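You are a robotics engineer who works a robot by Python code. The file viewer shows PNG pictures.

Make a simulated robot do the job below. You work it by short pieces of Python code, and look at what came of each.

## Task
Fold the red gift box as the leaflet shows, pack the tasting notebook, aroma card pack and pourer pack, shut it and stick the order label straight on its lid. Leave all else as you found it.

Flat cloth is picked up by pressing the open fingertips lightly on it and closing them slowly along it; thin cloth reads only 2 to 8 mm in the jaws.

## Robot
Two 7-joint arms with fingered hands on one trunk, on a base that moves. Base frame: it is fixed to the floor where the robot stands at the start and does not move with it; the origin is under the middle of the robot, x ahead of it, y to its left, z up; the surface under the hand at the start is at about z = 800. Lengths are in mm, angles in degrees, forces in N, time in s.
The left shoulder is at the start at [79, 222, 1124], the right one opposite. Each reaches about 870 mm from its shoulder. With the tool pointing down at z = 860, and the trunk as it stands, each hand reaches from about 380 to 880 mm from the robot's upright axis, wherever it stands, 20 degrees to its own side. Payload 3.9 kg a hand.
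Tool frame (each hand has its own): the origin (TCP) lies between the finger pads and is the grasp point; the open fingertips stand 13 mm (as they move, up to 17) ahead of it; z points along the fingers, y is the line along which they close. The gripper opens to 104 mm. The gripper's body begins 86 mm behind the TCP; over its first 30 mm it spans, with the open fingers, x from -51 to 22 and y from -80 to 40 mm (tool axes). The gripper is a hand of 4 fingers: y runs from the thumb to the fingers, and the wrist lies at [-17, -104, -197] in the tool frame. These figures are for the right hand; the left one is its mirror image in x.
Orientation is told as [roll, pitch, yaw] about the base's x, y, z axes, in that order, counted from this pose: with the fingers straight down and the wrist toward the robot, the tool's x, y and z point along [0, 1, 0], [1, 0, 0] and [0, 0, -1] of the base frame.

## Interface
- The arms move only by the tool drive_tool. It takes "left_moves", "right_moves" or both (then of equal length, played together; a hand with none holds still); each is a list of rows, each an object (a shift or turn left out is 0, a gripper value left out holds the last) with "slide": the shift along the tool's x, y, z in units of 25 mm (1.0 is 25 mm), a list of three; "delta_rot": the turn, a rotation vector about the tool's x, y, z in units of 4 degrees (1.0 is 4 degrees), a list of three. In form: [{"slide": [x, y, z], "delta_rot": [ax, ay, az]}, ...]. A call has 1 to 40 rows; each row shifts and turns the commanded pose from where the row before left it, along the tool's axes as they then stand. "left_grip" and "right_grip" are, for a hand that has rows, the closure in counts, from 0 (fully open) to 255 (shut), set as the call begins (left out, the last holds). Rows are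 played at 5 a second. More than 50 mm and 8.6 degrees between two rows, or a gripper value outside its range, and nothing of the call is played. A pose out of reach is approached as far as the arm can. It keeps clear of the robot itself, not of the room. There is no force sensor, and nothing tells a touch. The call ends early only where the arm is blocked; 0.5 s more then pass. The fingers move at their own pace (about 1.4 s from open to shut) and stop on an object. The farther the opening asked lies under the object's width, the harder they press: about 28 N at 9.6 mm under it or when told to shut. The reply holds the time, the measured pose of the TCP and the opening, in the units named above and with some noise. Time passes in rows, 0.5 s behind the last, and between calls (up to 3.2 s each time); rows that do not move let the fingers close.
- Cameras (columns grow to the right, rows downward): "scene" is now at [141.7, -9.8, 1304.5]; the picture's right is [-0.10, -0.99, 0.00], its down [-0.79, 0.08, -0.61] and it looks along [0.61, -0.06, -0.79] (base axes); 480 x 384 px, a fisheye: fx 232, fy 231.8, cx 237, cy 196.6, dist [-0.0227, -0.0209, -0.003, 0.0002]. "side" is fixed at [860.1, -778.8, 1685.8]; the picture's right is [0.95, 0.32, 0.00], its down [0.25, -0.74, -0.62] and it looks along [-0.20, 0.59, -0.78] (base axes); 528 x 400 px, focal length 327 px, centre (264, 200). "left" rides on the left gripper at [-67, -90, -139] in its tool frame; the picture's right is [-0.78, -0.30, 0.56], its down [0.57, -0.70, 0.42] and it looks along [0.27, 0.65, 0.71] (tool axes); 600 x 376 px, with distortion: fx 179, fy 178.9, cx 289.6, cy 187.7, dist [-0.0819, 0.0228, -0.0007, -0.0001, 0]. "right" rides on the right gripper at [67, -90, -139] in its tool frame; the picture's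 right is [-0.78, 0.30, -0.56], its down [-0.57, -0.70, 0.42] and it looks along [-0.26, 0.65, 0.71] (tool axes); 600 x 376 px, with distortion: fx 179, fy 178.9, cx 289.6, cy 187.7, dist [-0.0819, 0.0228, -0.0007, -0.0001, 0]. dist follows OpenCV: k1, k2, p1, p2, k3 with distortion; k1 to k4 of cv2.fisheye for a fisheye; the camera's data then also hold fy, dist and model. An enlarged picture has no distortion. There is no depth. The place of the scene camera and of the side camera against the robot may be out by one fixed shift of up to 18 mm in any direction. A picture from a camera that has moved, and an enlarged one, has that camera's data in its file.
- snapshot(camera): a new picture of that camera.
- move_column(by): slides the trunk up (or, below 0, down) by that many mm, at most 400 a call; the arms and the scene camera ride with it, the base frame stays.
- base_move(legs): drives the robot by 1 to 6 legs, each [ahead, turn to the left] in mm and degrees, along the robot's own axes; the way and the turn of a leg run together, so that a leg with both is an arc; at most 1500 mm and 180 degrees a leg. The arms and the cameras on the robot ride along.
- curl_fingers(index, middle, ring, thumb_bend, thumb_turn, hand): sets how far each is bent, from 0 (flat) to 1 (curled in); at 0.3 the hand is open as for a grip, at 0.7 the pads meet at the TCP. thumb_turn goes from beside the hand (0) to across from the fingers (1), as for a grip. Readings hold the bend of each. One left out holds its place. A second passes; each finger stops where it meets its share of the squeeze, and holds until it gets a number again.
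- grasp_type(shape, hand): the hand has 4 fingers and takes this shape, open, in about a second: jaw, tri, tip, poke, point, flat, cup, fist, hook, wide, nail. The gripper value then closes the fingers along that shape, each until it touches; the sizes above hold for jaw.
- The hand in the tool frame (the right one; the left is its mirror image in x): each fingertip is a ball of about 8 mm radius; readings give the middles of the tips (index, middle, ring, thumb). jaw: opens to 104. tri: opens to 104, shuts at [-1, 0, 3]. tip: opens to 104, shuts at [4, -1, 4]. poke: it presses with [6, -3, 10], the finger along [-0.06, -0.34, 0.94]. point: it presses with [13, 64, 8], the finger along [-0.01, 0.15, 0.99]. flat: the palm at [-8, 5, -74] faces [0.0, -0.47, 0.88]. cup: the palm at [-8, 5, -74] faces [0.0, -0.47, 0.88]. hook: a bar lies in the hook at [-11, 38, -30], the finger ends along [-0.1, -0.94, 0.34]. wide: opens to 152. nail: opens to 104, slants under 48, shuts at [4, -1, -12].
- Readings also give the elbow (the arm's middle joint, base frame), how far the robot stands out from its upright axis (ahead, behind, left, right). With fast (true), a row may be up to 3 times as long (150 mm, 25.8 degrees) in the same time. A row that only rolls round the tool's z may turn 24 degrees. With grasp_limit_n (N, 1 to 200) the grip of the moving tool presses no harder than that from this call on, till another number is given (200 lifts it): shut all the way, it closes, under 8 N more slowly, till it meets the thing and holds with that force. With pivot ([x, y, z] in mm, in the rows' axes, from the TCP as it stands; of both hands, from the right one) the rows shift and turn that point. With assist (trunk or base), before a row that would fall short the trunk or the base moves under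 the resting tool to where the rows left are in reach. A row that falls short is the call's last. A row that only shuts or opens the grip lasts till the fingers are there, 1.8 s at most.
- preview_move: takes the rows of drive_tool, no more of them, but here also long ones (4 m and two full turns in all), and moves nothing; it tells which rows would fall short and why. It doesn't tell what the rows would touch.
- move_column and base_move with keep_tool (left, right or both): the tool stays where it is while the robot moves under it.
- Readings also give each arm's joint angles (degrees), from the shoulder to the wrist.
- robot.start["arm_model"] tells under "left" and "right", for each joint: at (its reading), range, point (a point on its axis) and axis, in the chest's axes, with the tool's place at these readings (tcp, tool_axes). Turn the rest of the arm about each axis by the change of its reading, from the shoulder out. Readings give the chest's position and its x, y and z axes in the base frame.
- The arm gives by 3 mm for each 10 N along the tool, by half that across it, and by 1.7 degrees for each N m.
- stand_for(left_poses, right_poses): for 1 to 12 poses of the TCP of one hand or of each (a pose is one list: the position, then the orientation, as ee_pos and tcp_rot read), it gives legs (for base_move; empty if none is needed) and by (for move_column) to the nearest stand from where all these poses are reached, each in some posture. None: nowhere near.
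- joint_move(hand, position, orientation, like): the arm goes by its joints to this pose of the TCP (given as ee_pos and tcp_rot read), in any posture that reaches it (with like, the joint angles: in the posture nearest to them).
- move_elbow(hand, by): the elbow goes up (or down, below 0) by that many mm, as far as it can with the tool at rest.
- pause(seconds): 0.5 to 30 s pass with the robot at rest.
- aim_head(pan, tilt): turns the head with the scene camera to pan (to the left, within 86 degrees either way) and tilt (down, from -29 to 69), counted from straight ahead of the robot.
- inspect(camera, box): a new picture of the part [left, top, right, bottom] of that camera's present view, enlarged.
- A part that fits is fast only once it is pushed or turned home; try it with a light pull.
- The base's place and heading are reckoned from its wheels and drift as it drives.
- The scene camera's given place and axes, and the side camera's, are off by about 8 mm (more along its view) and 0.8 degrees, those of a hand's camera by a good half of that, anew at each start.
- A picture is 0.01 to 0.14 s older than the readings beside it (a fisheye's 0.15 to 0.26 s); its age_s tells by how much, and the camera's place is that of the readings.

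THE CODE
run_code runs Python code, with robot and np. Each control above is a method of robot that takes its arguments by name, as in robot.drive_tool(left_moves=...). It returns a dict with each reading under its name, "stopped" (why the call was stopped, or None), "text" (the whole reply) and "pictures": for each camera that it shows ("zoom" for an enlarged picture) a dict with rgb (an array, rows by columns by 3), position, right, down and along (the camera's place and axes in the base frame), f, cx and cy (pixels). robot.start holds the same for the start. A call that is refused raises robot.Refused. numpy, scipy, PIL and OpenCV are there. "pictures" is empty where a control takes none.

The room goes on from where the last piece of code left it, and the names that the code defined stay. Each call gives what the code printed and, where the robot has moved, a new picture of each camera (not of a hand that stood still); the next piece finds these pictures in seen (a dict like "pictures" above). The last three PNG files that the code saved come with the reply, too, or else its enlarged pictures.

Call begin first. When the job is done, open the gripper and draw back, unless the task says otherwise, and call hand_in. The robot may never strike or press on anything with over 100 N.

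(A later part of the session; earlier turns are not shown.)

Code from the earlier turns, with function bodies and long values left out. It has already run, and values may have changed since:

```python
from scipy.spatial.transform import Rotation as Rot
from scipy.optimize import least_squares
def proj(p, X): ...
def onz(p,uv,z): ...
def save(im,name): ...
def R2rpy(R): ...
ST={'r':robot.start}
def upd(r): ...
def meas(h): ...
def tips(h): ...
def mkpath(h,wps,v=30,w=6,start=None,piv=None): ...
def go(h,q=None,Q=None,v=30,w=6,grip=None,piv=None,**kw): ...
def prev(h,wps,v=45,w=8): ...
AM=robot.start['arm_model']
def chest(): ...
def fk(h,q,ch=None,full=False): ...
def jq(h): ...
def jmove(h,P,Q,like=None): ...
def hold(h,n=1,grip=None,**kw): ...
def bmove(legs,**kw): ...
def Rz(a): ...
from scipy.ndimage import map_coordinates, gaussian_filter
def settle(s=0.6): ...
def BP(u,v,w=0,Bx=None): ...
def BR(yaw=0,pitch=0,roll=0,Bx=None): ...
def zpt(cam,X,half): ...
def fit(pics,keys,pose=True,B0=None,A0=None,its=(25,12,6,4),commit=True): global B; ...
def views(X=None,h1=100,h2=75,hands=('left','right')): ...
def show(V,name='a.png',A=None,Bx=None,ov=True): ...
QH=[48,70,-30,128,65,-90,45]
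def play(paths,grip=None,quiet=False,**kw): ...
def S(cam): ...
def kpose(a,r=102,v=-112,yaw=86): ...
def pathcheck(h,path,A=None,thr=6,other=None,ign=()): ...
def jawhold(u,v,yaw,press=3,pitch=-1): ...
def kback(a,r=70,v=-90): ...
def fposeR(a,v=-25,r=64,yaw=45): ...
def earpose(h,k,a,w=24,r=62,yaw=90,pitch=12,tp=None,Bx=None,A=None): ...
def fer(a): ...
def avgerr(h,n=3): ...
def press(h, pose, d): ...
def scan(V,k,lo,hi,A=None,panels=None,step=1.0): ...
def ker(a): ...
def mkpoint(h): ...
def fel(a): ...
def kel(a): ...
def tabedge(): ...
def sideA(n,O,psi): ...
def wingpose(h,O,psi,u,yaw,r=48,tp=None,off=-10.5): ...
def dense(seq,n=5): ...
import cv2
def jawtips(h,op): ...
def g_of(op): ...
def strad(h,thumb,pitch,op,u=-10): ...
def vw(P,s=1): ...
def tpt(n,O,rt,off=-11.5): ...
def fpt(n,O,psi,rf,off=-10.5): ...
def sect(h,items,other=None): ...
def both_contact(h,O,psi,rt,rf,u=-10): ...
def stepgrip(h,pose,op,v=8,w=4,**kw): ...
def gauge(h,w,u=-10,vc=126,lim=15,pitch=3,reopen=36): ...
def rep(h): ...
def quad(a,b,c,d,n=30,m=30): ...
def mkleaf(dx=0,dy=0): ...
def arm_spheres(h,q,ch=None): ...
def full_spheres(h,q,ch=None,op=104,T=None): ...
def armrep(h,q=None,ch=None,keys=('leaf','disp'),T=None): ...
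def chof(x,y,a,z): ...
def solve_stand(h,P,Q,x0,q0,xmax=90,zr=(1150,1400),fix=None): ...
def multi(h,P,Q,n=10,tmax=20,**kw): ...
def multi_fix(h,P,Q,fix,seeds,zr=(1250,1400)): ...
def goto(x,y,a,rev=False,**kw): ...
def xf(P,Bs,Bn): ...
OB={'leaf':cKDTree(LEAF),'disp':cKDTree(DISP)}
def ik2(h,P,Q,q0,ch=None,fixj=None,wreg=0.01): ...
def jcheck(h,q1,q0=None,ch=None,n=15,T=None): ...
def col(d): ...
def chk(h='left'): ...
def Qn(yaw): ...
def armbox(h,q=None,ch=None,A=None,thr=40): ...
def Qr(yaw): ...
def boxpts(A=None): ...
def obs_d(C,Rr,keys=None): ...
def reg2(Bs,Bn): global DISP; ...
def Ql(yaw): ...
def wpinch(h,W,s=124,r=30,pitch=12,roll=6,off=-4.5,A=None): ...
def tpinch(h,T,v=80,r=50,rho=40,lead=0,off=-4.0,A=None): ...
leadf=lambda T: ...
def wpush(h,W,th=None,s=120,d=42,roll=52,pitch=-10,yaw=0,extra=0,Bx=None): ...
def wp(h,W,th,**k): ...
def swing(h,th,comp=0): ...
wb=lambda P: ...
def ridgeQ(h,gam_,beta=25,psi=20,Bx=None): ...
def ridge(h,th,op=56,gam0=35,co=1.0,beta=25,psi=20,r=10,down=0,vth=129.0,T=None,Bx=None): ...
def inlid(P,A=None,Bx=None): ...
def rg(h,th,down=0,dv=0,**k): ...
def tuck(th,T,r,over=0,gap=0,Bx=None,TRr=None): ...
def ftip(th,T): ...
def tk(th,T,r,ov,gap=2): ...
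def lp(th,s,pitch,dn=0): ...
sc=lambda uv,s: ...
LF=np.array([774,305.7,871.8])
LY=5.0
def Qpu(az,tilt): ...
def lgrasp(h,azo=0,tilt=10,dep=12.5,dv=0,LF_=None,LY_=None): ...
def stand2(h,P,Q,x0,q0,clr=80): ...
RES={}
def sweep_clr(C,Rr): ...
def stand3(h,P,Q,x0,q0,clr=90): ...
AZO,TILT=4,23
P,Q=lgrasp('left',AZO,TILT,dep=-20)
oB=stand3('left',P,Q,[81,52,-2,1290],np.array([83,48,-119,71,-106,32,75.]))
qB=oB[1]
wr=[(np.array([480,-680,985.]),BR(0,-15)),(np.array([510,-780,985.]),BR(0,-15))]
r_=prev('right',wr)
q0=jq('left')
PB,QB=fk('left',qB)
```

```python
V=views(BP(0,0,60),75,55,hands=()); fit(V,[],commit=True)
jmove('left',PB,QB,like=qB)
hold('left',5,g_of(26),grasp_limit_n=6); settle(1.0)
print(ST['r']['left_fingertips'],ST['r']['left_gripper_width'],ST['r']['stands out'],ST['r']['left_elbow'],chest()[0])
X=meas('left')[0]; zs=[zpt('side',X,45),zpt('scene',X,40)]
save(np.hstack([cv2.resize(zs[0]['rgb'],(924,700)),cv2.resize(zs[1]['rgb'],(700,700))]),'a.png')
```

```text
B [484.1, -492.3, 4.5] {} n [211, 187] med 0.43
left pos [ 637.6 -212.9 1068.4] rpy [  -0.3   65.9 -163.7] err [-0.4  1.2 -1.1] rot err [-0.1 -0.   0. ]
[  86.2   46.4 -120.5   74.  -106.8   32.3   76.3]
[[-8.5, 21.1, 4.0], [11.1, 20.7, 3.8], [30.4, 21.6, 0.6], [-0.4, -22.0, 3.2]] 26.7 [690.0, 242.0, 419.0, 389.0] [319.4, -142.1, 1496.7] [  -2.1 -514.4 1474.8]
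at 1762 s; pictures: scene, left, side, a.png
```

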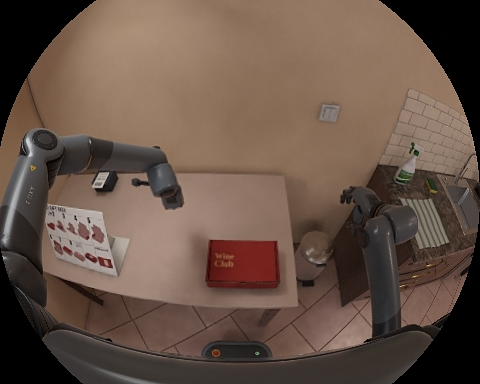

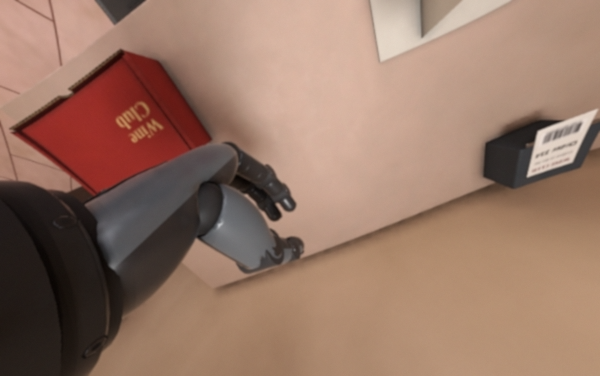

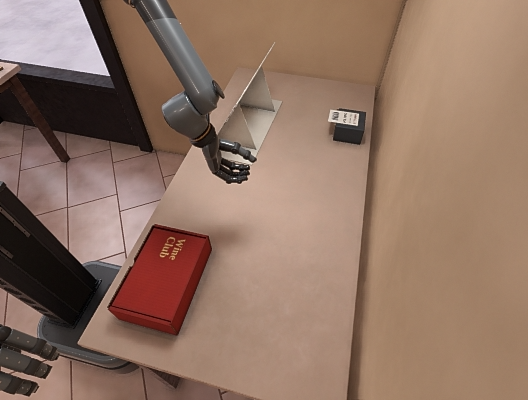

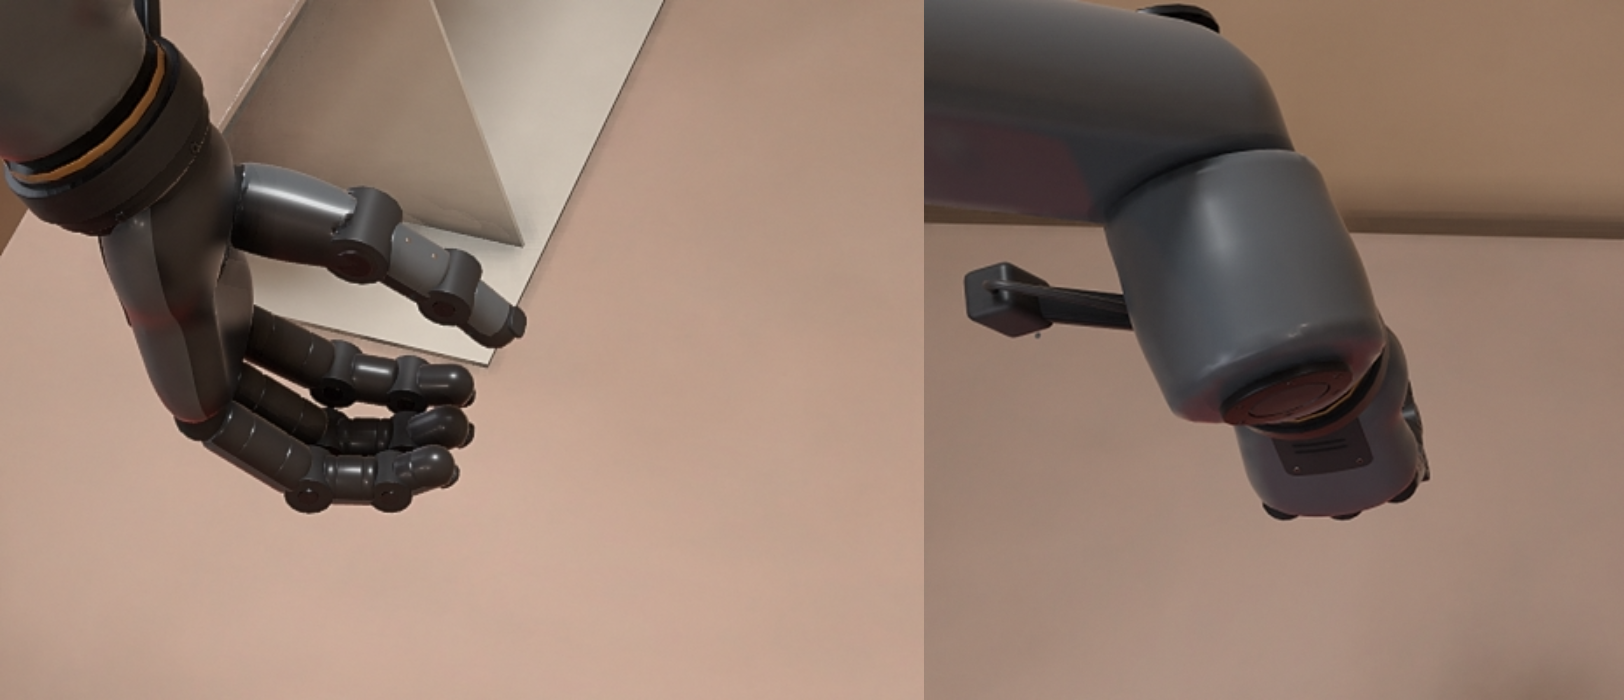

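```python
ps=S('side'); print('far table leg',onz(ps,np.array([66,160.]),0))
legs=goto(80,87,-1.9,rev=True)
r=bmove(legs[:2]); print(r['stopped'], meas('left')[0], meas('right')[0])
```

```text
far table leg [[-1038.9   357.      0. ]]
[[0, -103.50143929070214], [-605.9529107117154, 0], [0, 96.00143929070214]]
[89.0, 85.6, -97.8] [692.0, 237.0, 420.0, 389.0]
None [ 230.9 -609.2 1068.7] [-289.1 -357.1 1178. ]
at 1770 s; pictures: scene, right, left, side
```

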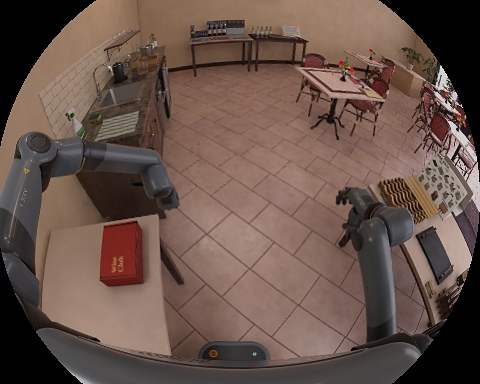

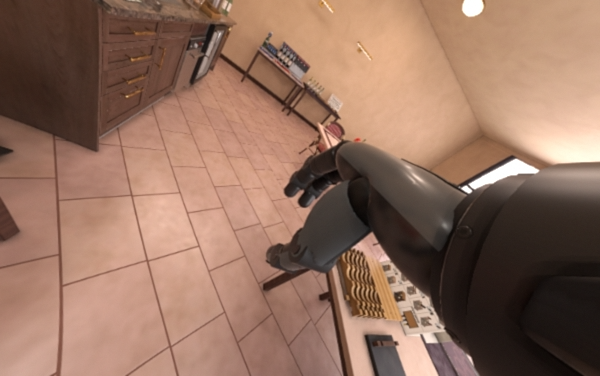

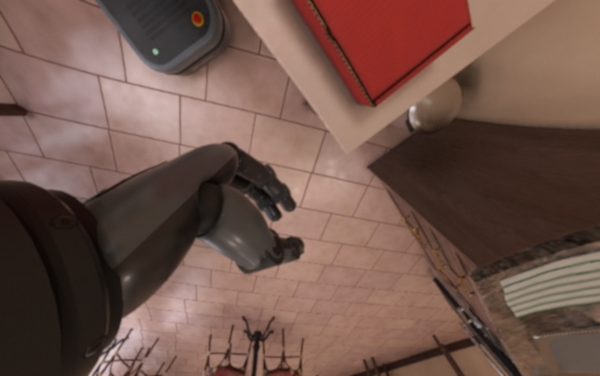

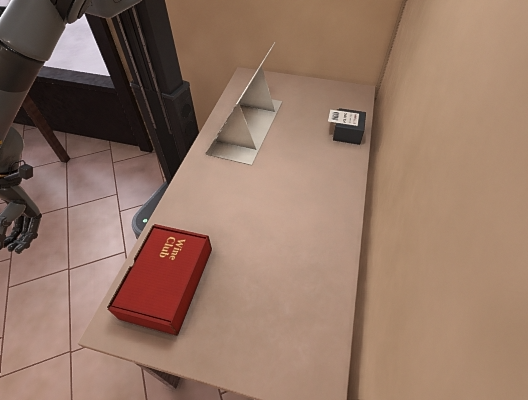

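```python
r=bmove([[0,70]]); upd(robot.aim_head(pan=-15,tilt=48)); settle(0.5)
V=views(BP(0,0,60),75,45,hands=()); Bs_,_=fit([V[0]],[],commit=False); Bn_,_=fit(V[1:2],[],commit=False)
print(armrep('left'),armrep('right'))
show(V)
```

```text
[85.2, 81.2, -28.0] [690.0, 236.0, 419.0, 390.0]
B [483.9, -492.0, 4.5] {} n [220] med 0.31
B [493.6, -478.1, 5.3] {} n [247] med 0.32
{'leaf': ('wr', 165), 'disp': ('index1', 283), 'box': ('ring1', 391), 'lwall': ('sh', 396), 'bwall': ('thumb2', 178)} {'leaf': ('cam', 413), 'disp': ('cam', 824), 'box': ('thumb2', 279), 'lwall': ('sh', 703), 'bwall': ('index2', 599)}
at 1775 s; pictures: scene, right, left, side, a.png
```

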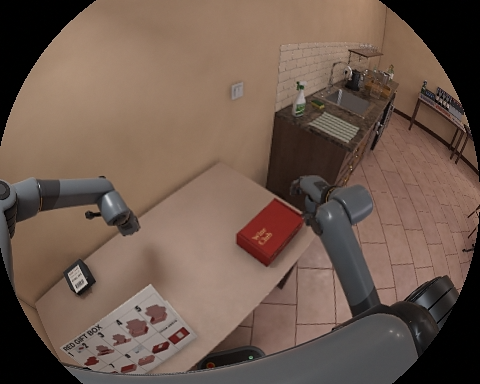

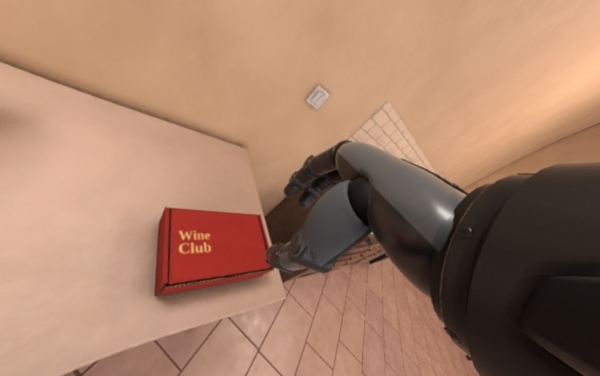

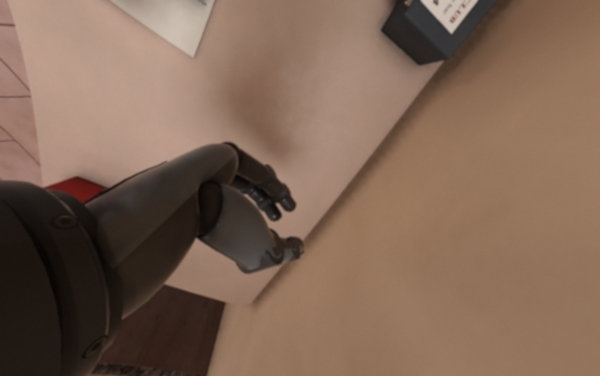

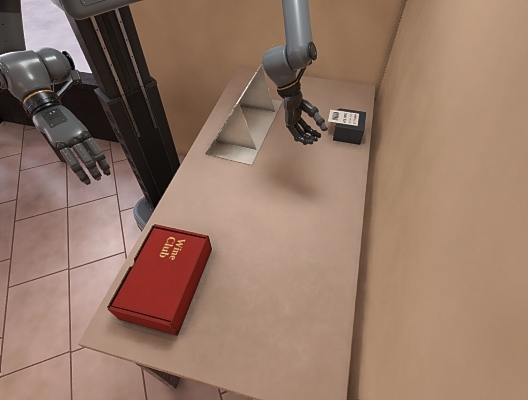

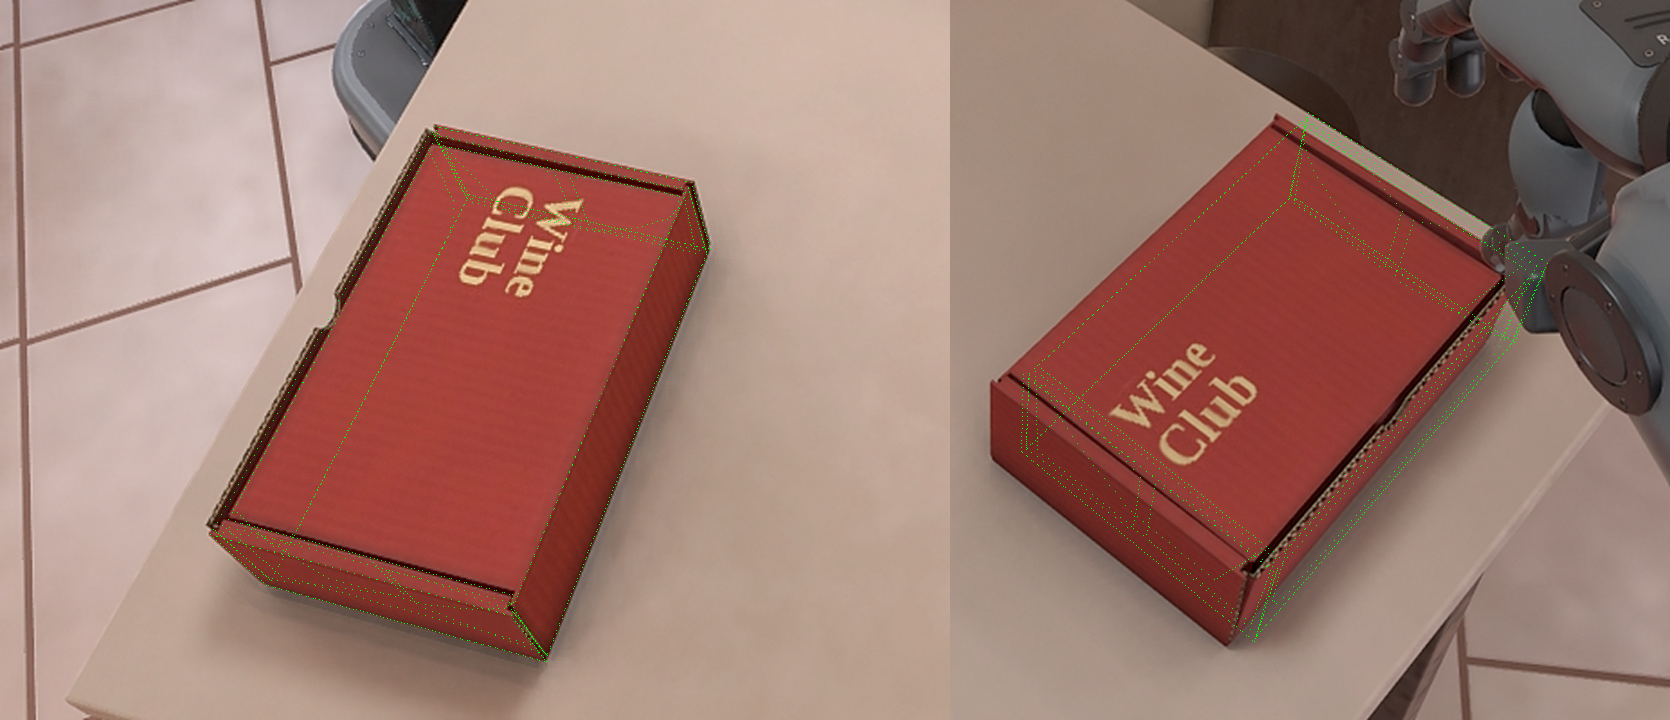

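```python
B=Bn_.copy(); reg2(Bs_,B.copy()); LF=xf(LF,Bs_,B); LY+=B[2]-Bs_[2]; print(LF,LY)
upd(robot.aim_head(pan=35,tilt=55)); settle(0.5)
z1=zpt('scene',np.array([420,200,920.]),90); z2=zpt('scene',np.array([400,75,860.]),34)
save(np.hstack([cv2.resize(z1['rgb'],(900,900),interpolation=cv2.INTER_CUBIC),cv2.resize(z2['rgb'],(900,900),interpolation=cv2.INTER_CUBIC)]),'a.png')
def labC(LF_=None,LY_=None):
    LF_=LF if LF_ is None else LF_; LY_=LY if LY_ is None else LY_
    return LF_+np.array([[0,37.5,0],[0,-37.5,0],[113,-37.5,0],[113,37.5,0]])@Rz(LY_).T
def drawq(p,C,s=1.5,col=(0,255,0)):
    im=np.ascontiguousarray(cv2.resize(p['rgb'],None,fx=s,fy=s,interpolation=cv2.INTER_CUBIC))
    for a,b in zip(C,np.roll(C,-1,0)):
        uv=(proj(p,a+(b-a)*np.linspace(0,1,25)[:,None])+0.5)*s-0.5
        for u in uv:
            if np.isfinite(u).all() and abs(u).max()<5000: cv2.circle(im,tuple(np.round(u).astype(int)),1,col,-1)
    return im
zc=zpt('scene',LF+[50,0,0],30); zd=zpt('side',LF+[50,0,0],33)
a,b=drawq(zc,labC(),1.5),drawq(zd,labC(),1.8); save(np.hstack([a,b]),'b.png')
```

```text
[772.2 323.6 871.8] 5.821567796777131
at 1777 s; pictures: scene, side, a.png, b.png
```

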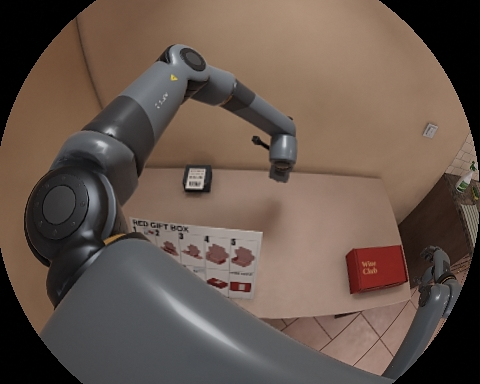

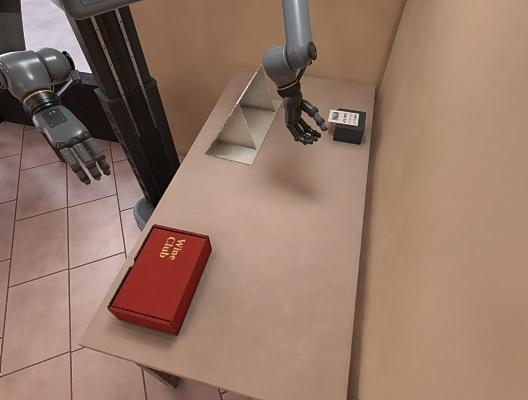

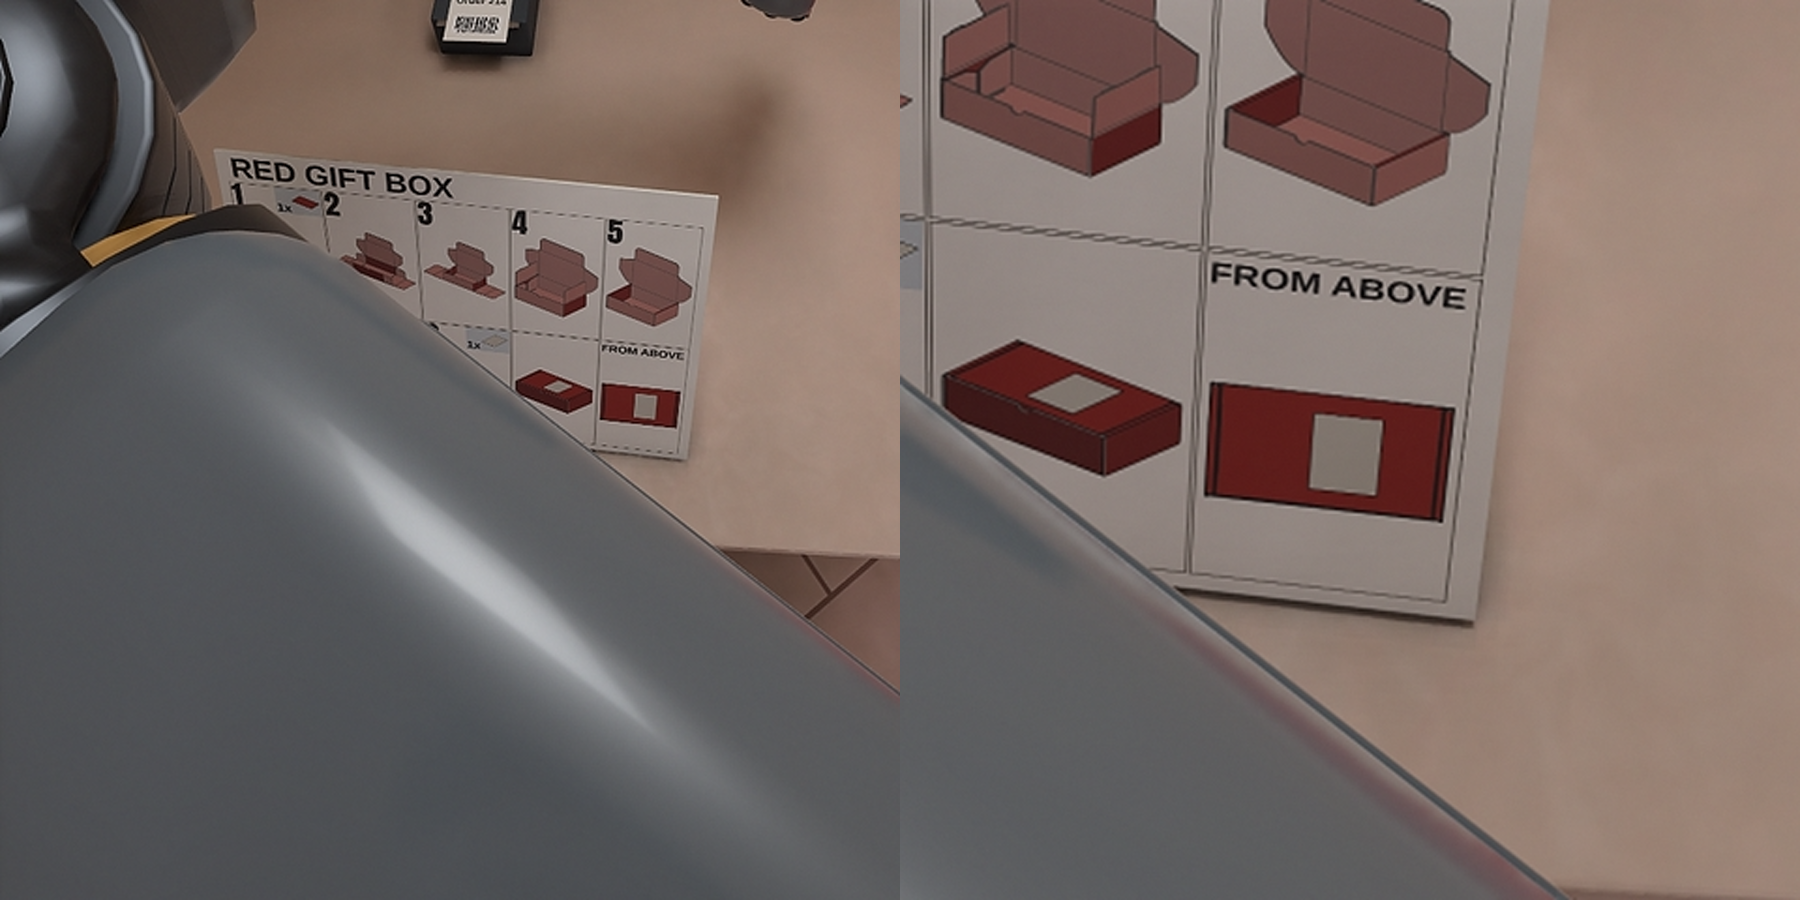

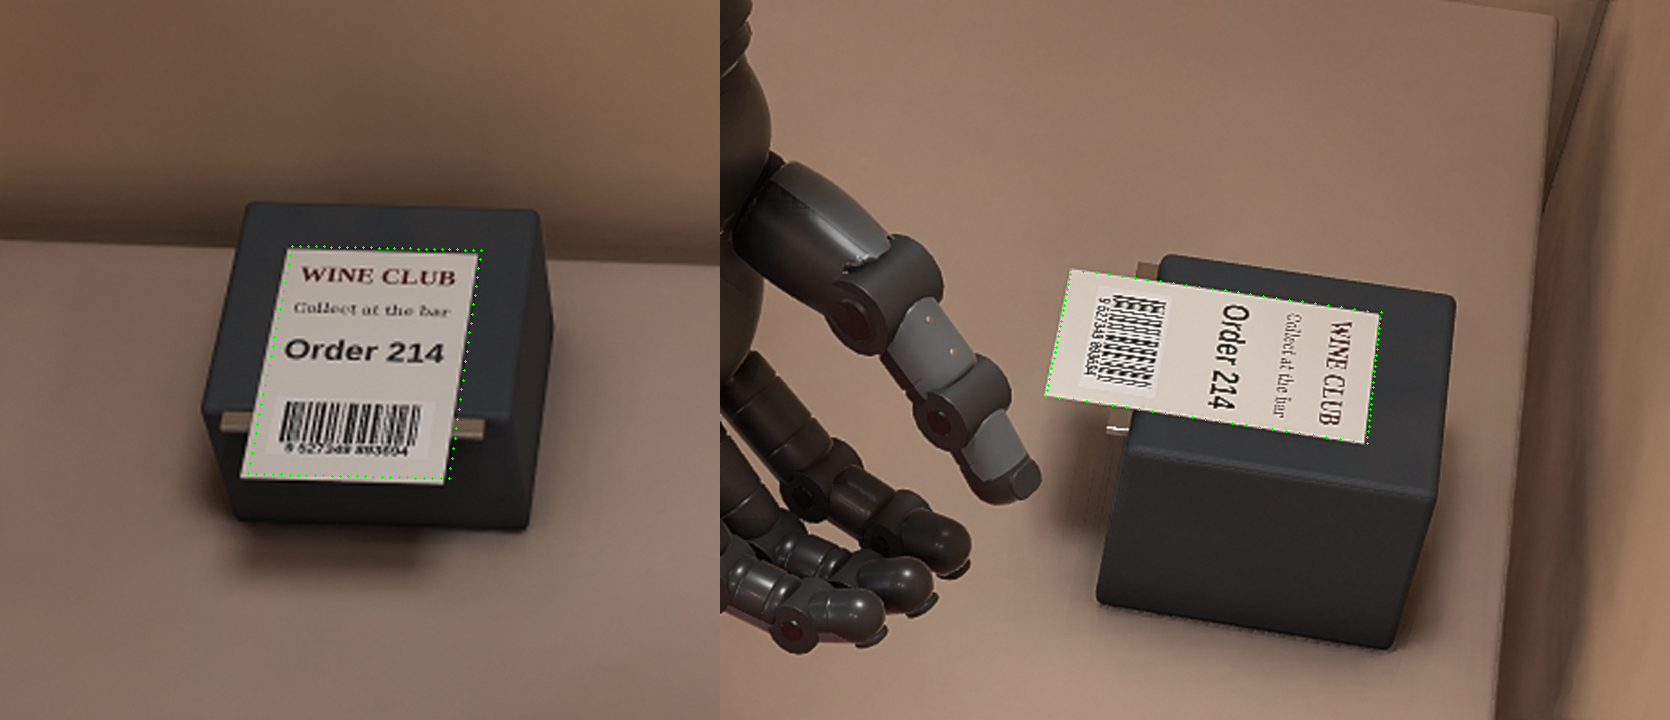

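```python
Hm=cv2.getPerspectiveTransform(np.float32([[1211,382],[1454,408],[1441,521],[1205,495]]),np.float32([[84.5,131.5],[84.5,-131.5],[-84.5,-131.5],[-84.5,131.5]]))
lc=cv2.perspectiveTransform(np.float32([[[1315,415],[1383,422],[1376,496],[1309,489]]]),Hm)[0]; print(lc.round(1),lc.mean(0))
x0,y0,a0=ST['r']['robot x, y, heading']; p=meas('left')[0]; Ph,Qh=lgrasp('left',AZO,TILT,dep=-20)
da=np.degrees(np.arctan2(Ph[1]-y0,Ph[0]-x0)-np.arctan2(p[1]-y0,p[0]-x0)); print(da,np.hypot(*(Ph[:2]-[x0,y0])),np.hypot(*(p[:2]-[x0,y0])))
r=bmove([[0,float(da)]]); print(meas('left')[0],Ph,R2rpy(meas('left')[1]),R2rpy(Qh))
C,Rr,N,_,_=full_spheres('left',jq('left'),None,T=ST['r']['left_fingertips'])
for dz in (0,50,100,150,197):
    d=obs_d(C-[0,0,dz],Rr); print(dz,{k:(N[v.argmin()].item(),int(v.min())) for k,v in d.items() if k in('leaf','disp')})
print(armrep('right'),meas('right')[0])
upd(robot.aim_head(pan=10,tilt=50))
```

```text
[[ 52.8  16.6]
 [ 53.3 -57.3]
 [-57.5 -57.5]
 [-58.   16.7]] [ -2.3 -20.4]
27.60782987532231 705.097179396201 706.9393821255115
[86.4, 86.2, -0.2] [690.0, 243.0, 418.0, 390.0]
[ 751.6  321.5 1069.5] [748.3 320.9 871.3] [  -0.5   65.8 -169.2] [   0.    67.  -170.2]
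0 {'leaf': ('wrist', 149), 'disp': ('middle2', 161)}
50 {'leaf': ('wr', 112), 'disp': ('middle3', 116)}
100 {'leaf': ('wr', 78), 'disp': ('middle3', 73)}
150 {'leaf': ('wr', 58), 'disp': ('middle3', 43)}
197 {'leaf': ('wr', 59), 'disp': ('thumb2', 26)}
{'leaf': ('thumb2', 262), 'disp': ('index3', 594), 'box': ('thumb2', 297), 'lwall': ('sh', 696), 'bwall': ('middle2', 381)} [ 570.7 -227.  1178.8]
at 1780 s; pictures: scene, right, left, side
```

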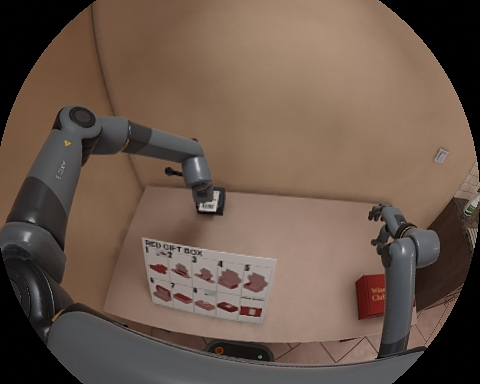

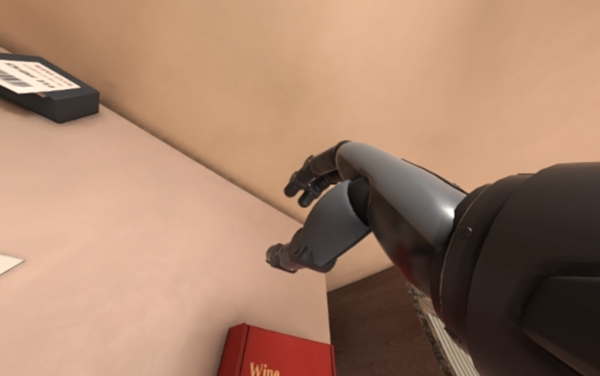

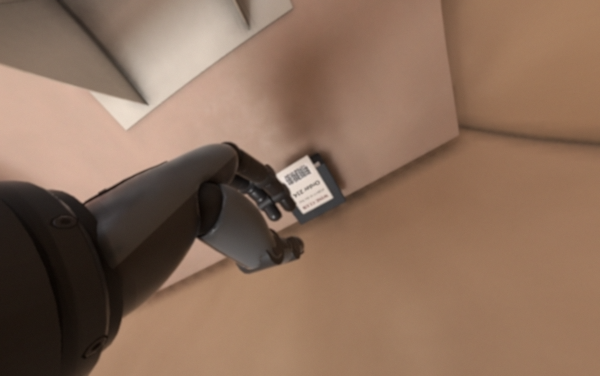

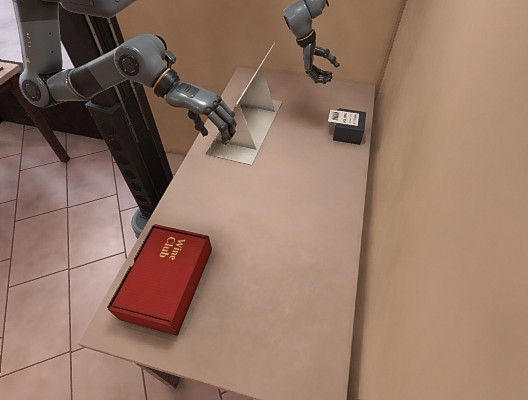

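```python
col(-130)
def edgefit(pics,C0,dof='xyzr',its=(5,2.5,1.5),thr=6,verbose=True,w=None):
    # rigid fit of the label quad to brightness edges (label brighter than its surroundings)
    c0=C0.mean(0); G=[cv2.GaussianBlur(p['rgb'][...,1:].astype(np.float32).mean(2),(0,0),1.2) for p in pics]
    def mk(x): return c0+x[:3]+(C0-c0)@Rot.from_rotvec(np.radians(x[3:])).as_matrix().T
    free=[i for i,k in enumerate('xyzabr') if k in dof]; x=np.zeros(6); ts=np.linspace(0.06,0.94,22)
    for rng_ in its:
        C=mk(x); obs=[]
        for j,(p,g) in enumerate(zip(pics,G)):
            cu=proj(p,C.mean(0))
            for e in range(4):
                a,b=C[e],C[(e+1)%4]
                for t in ts:
                    X=a+(b-a)*t; u=proj(p,X); tg=proj(p,X+(b-a)*0.01)-u; n=np.array([tg[1],-tg[0]]); n/=np.linalg.norm(n)
                    if n@(u-cu)<0: n=-n
                    scl=p['f']/np.linalg.norm(X-p['position']); ss=np.arange(-rng_*scl-2,rng_*scl+2.01,0.5); U=u+ss[:,None]*n
                    if (U<2).any() or (U[:,0]>g.shape[1]-3).any() or (U[:,1]>g.shape[0]-3).any(): continue
                    pr=map_coordinates(g,[U[:,1],U[:,0]],order=1); dg=-np.gradient(pr,0.5); k=dg.argmax()
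                    if dg[k]*2<thr or k<3 or k>len(ss)-4 or pr[max(0,k-6)]<0.8*np.percentile(g,97): continue
                    obs.append((j,e,t,U[k],n,scl))
        def f(z):
            y=np.zeros(6); y[free]=z; C=mk(y)
            return np.r_[[(proj(pics[j],C[e]+(C[(e+1)%4]-C[e])*t)-U)@n/scl*(1 if w is None else w[j]) for j,e,t,U,n,scl in obs],z*0.02]
        r=least_squares(f,x[free],loss='cauchy',f_scale=0.4,diff_step=None,max_nfev=25); x[free]=r.x
    if verbose: print('d',x.round(1),'n',[[sum(1 for o in obs if o[0]==j and o[1]==e) for e in range(4)] for j in range(len(pics))],'med %.2f'%np.median(np.abs(r.fun)))
    return mk(x)
def qpose(C):
    d=C[2]+C[3]-C[0]-C[1]; s=C[0]+C[3]-C[1]-C[2]
    return C[:2].mean(0),np.degrees(np.arctan2(d[1],d[0])),np.degrees(np.arctan2(d[2],np.hypot(*d[:2]))),np.degrees(np.arctan2(s[2],np.hypot(*s[:2])))
X=LF+[45,0,0]; zh=zpt('left',X,55); zd=zpt('side',X,33); zr=zpt('right',X,32); zc=zpt('scene',X,32)
for p in (zh,zd,zr,zc): print(qpose(edgefit([p],labC(),'xyr'))[:2])
save(np.vstack([np.hstack([drawq(zh,labC(),1.5),drawq(zr,labC(),1.5)]),np.hstack([cv2.resize(drawq(zd,labC(),1.5),(900,680)),cv2.resize(drawq(zc,labC(),1.5),(900,680))])]),'a.png')
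```

```text
col [85.0, 85.6, 1346.5] L [751.7 322.5 940.4] R [ 570.1 -227.3 1048.7]
d [ 1.2  3.9  0.   0.   0.  -0.6] n [[0, 14, 22, 22]] med 0.08
(array([773.3, 328.1, 871.8]), np.float64(5.260139580467774))
d [-0.7 -0.3  0.   0.   0.  -0.4] n [[17, 22, 22, 22]] med 0.15
(array([771.4, 323.7, 871.8]), np.float64(5.390728173722041))
d [ 2.9  3.9  0.   0.   0.  -0.7] n [[0, 22, 22, 0]] med 0.06
(array([775. , 328.2, 871.8]), np.float64(5.083219177155349))
d [-1.3 -0.2  0.   0.   0.  -0.6] n [[0, 22, 9, 0]] med 0.11
(array([770.8, 324.1, 871.8]), np.float64(5.197188299043927))
at 1783 s; pictures: scene, right, left, side, a.png
```

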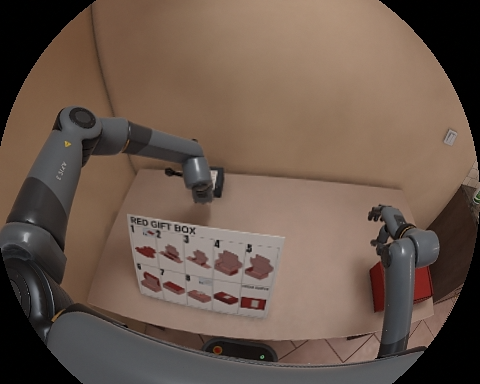

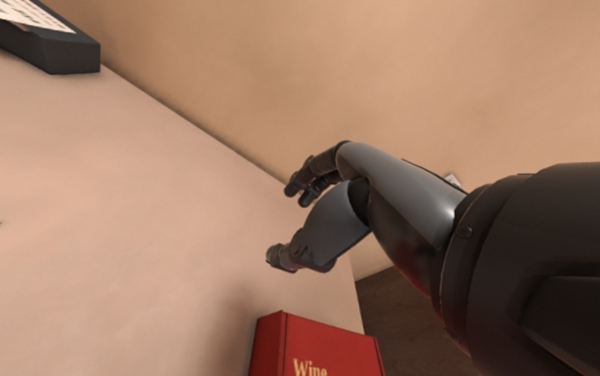

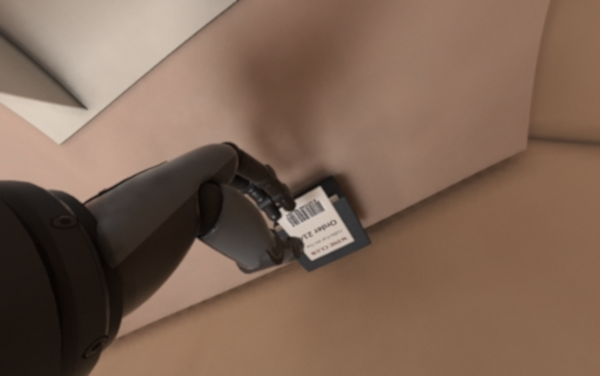

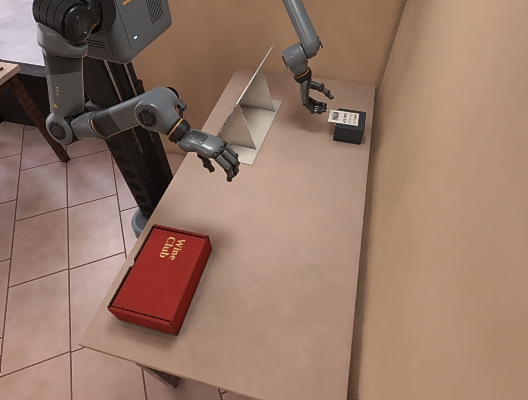

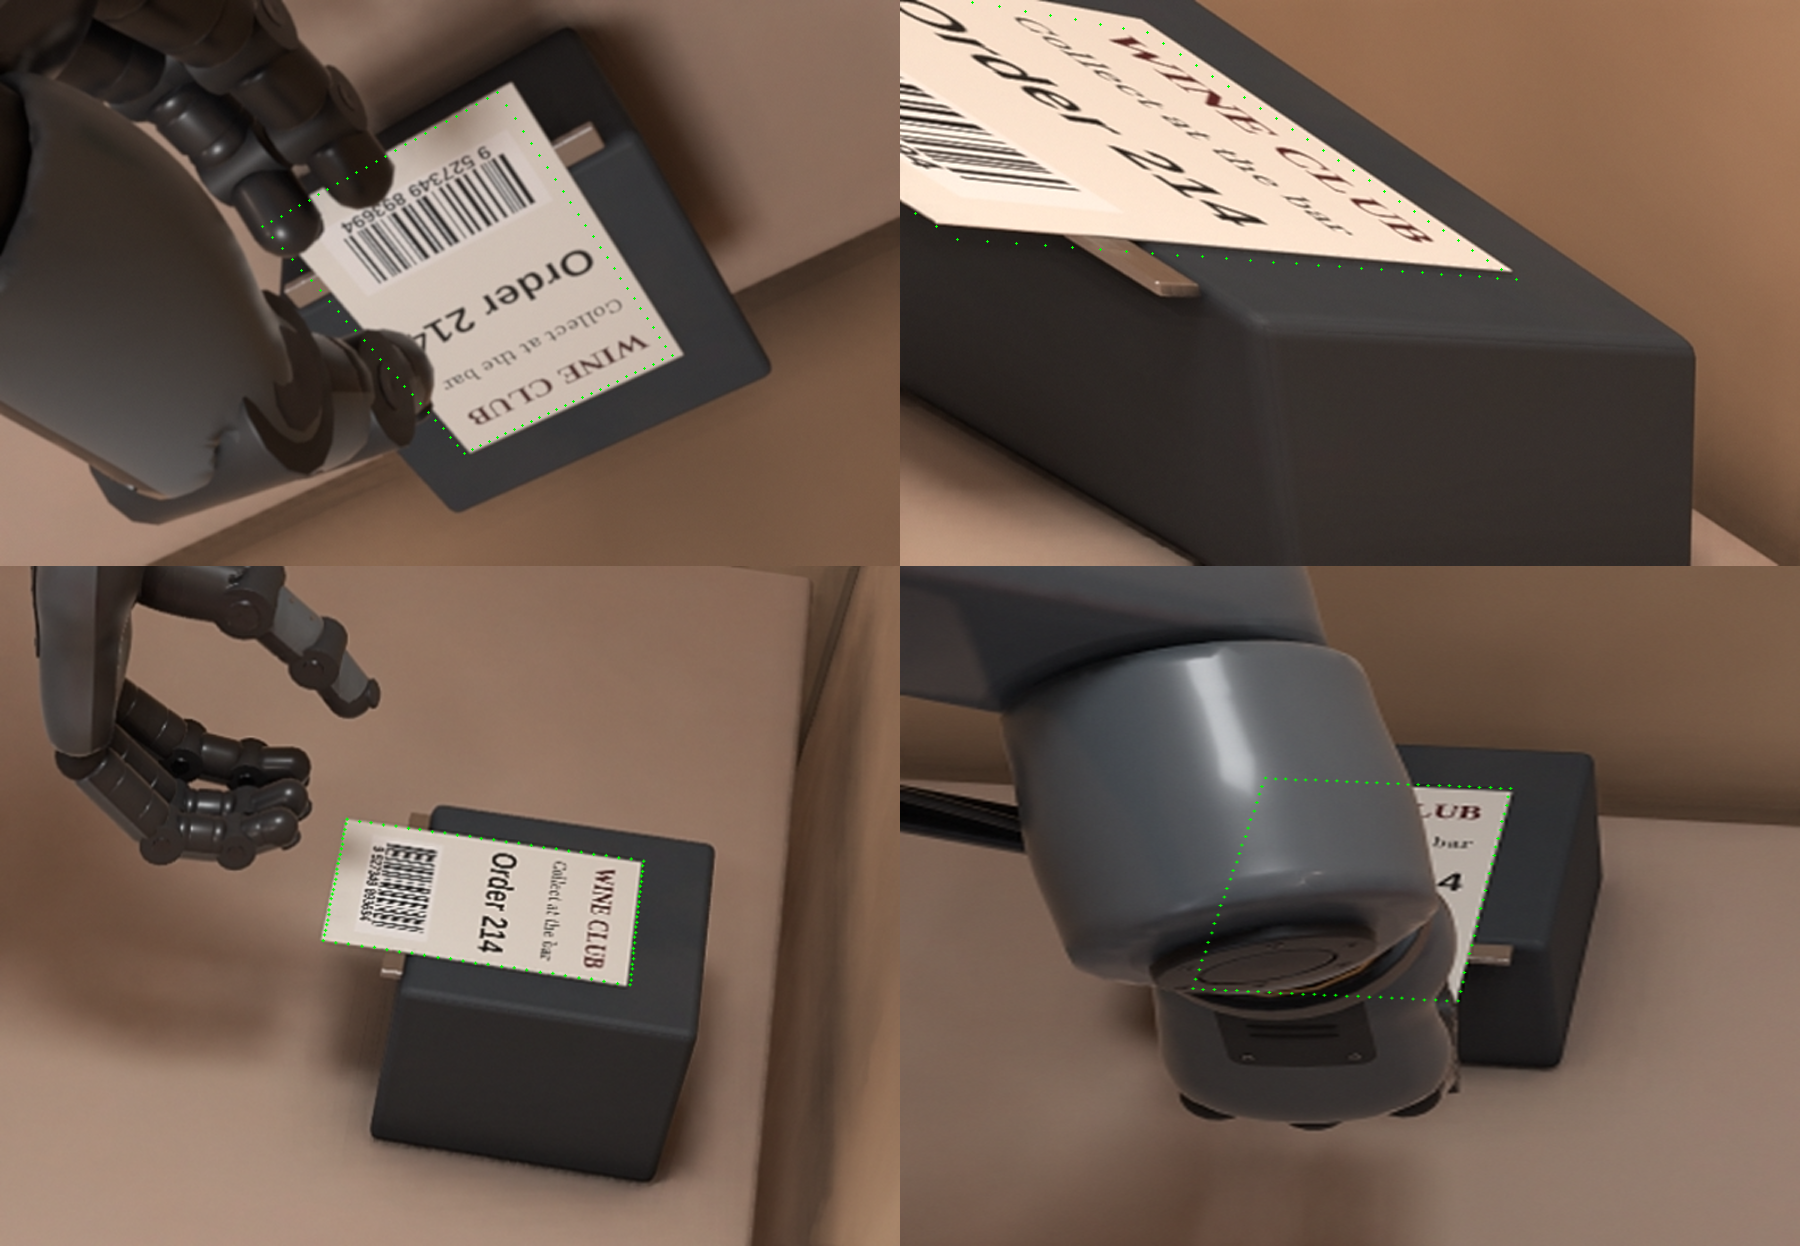

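```python
LF=np.array([773,327,872.]); LY=5.3
Ph,Qh=lgrasp('left',2,TILT,dep=-17,dv=4); print(Ph,meas('left')[0])
col(Ph[2]+1-meas('left')[0][2])
print(armrep('left'),jq('left'))
go('left',Ph,Qh,v=4,w=2); eL=avgerr('left',2); print(eL,armrep('left'),jq('left'),tips('left').round(1))
X=LF+[35,0,0]; zh=zpt('left',X,62); zd=zpt('side',X,33); zr=zpt('right',X,32)
Ch=edgefit([zh],labC(),'xyzr'); print(qpose(Ch)[:2]); Ch=edgefit([zh],labC(),'xyr'); print(qpose(Ch)[:2])
save(np.vstack([np.hstack([drawq(zh,labC(),1.5),drawq(zr,labC(),1.5)]),np.hstack([cv2.resize(drawq(zd,labC(),1.5),(900,680)),cv2.resize(zpt('side',np.array([620,300,1000.]),80)['rgb'],(900,680))])]),'a.png')
```

```text
[751.7 328.9 871.5] [751.7 322.5 940.4]
col [84.4, 85.5, 1277.6] L [752.  322.7 871.7] R [ 571.  -226.1  981.1]
{'leaf': ('wr', 58), 'disp': ('thumb2', 27), 'box': ('wr', 588), 'lwall': ('elb', 205), 'bwall': ('thumb2', 187)} [  86.2   46.5 -120.4   74.1 -106.7   32.4   76.1]
left pos [751.9 329.5 871.3] rpy [  -0.6   67.  -173.1] err [ 0.2  0.6 -0.2] rot err [0.2 0.  0.2]
[ 0.3  0.2 -0.3] {'leaf': ('wr', 54), 'disp': ('thumb2', 28), 'box': ('wr', 600), 'lwall': ('elb', 197), 'bwall': ('thumb2', 187)} [  86.1   48.2 -121.1   75.5 -109.1   29.4   74.3] [[746.4 337.  850.2]
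 [748.9 317.6 850.6]
 [748.1 298.  851. ]
 [763.4 330.9 890.2]]
d [-4.1  1.7  2.9  0.   0.  -0.1] n [[7, 18, 22, 22]] med 0.07
(array([768.9, 328.8, 874.9]), np.float64(5.202269770167068))
d [ 1.3  0.   0.   0.   0.  -0.3] n [[0, 19, 22, 15]] med 0.12
(array([774.3, 327.3, 872. ]), np.float64(4.988841431890645))
at 1787 s; pictures: scene, right, left, side, a.png
```

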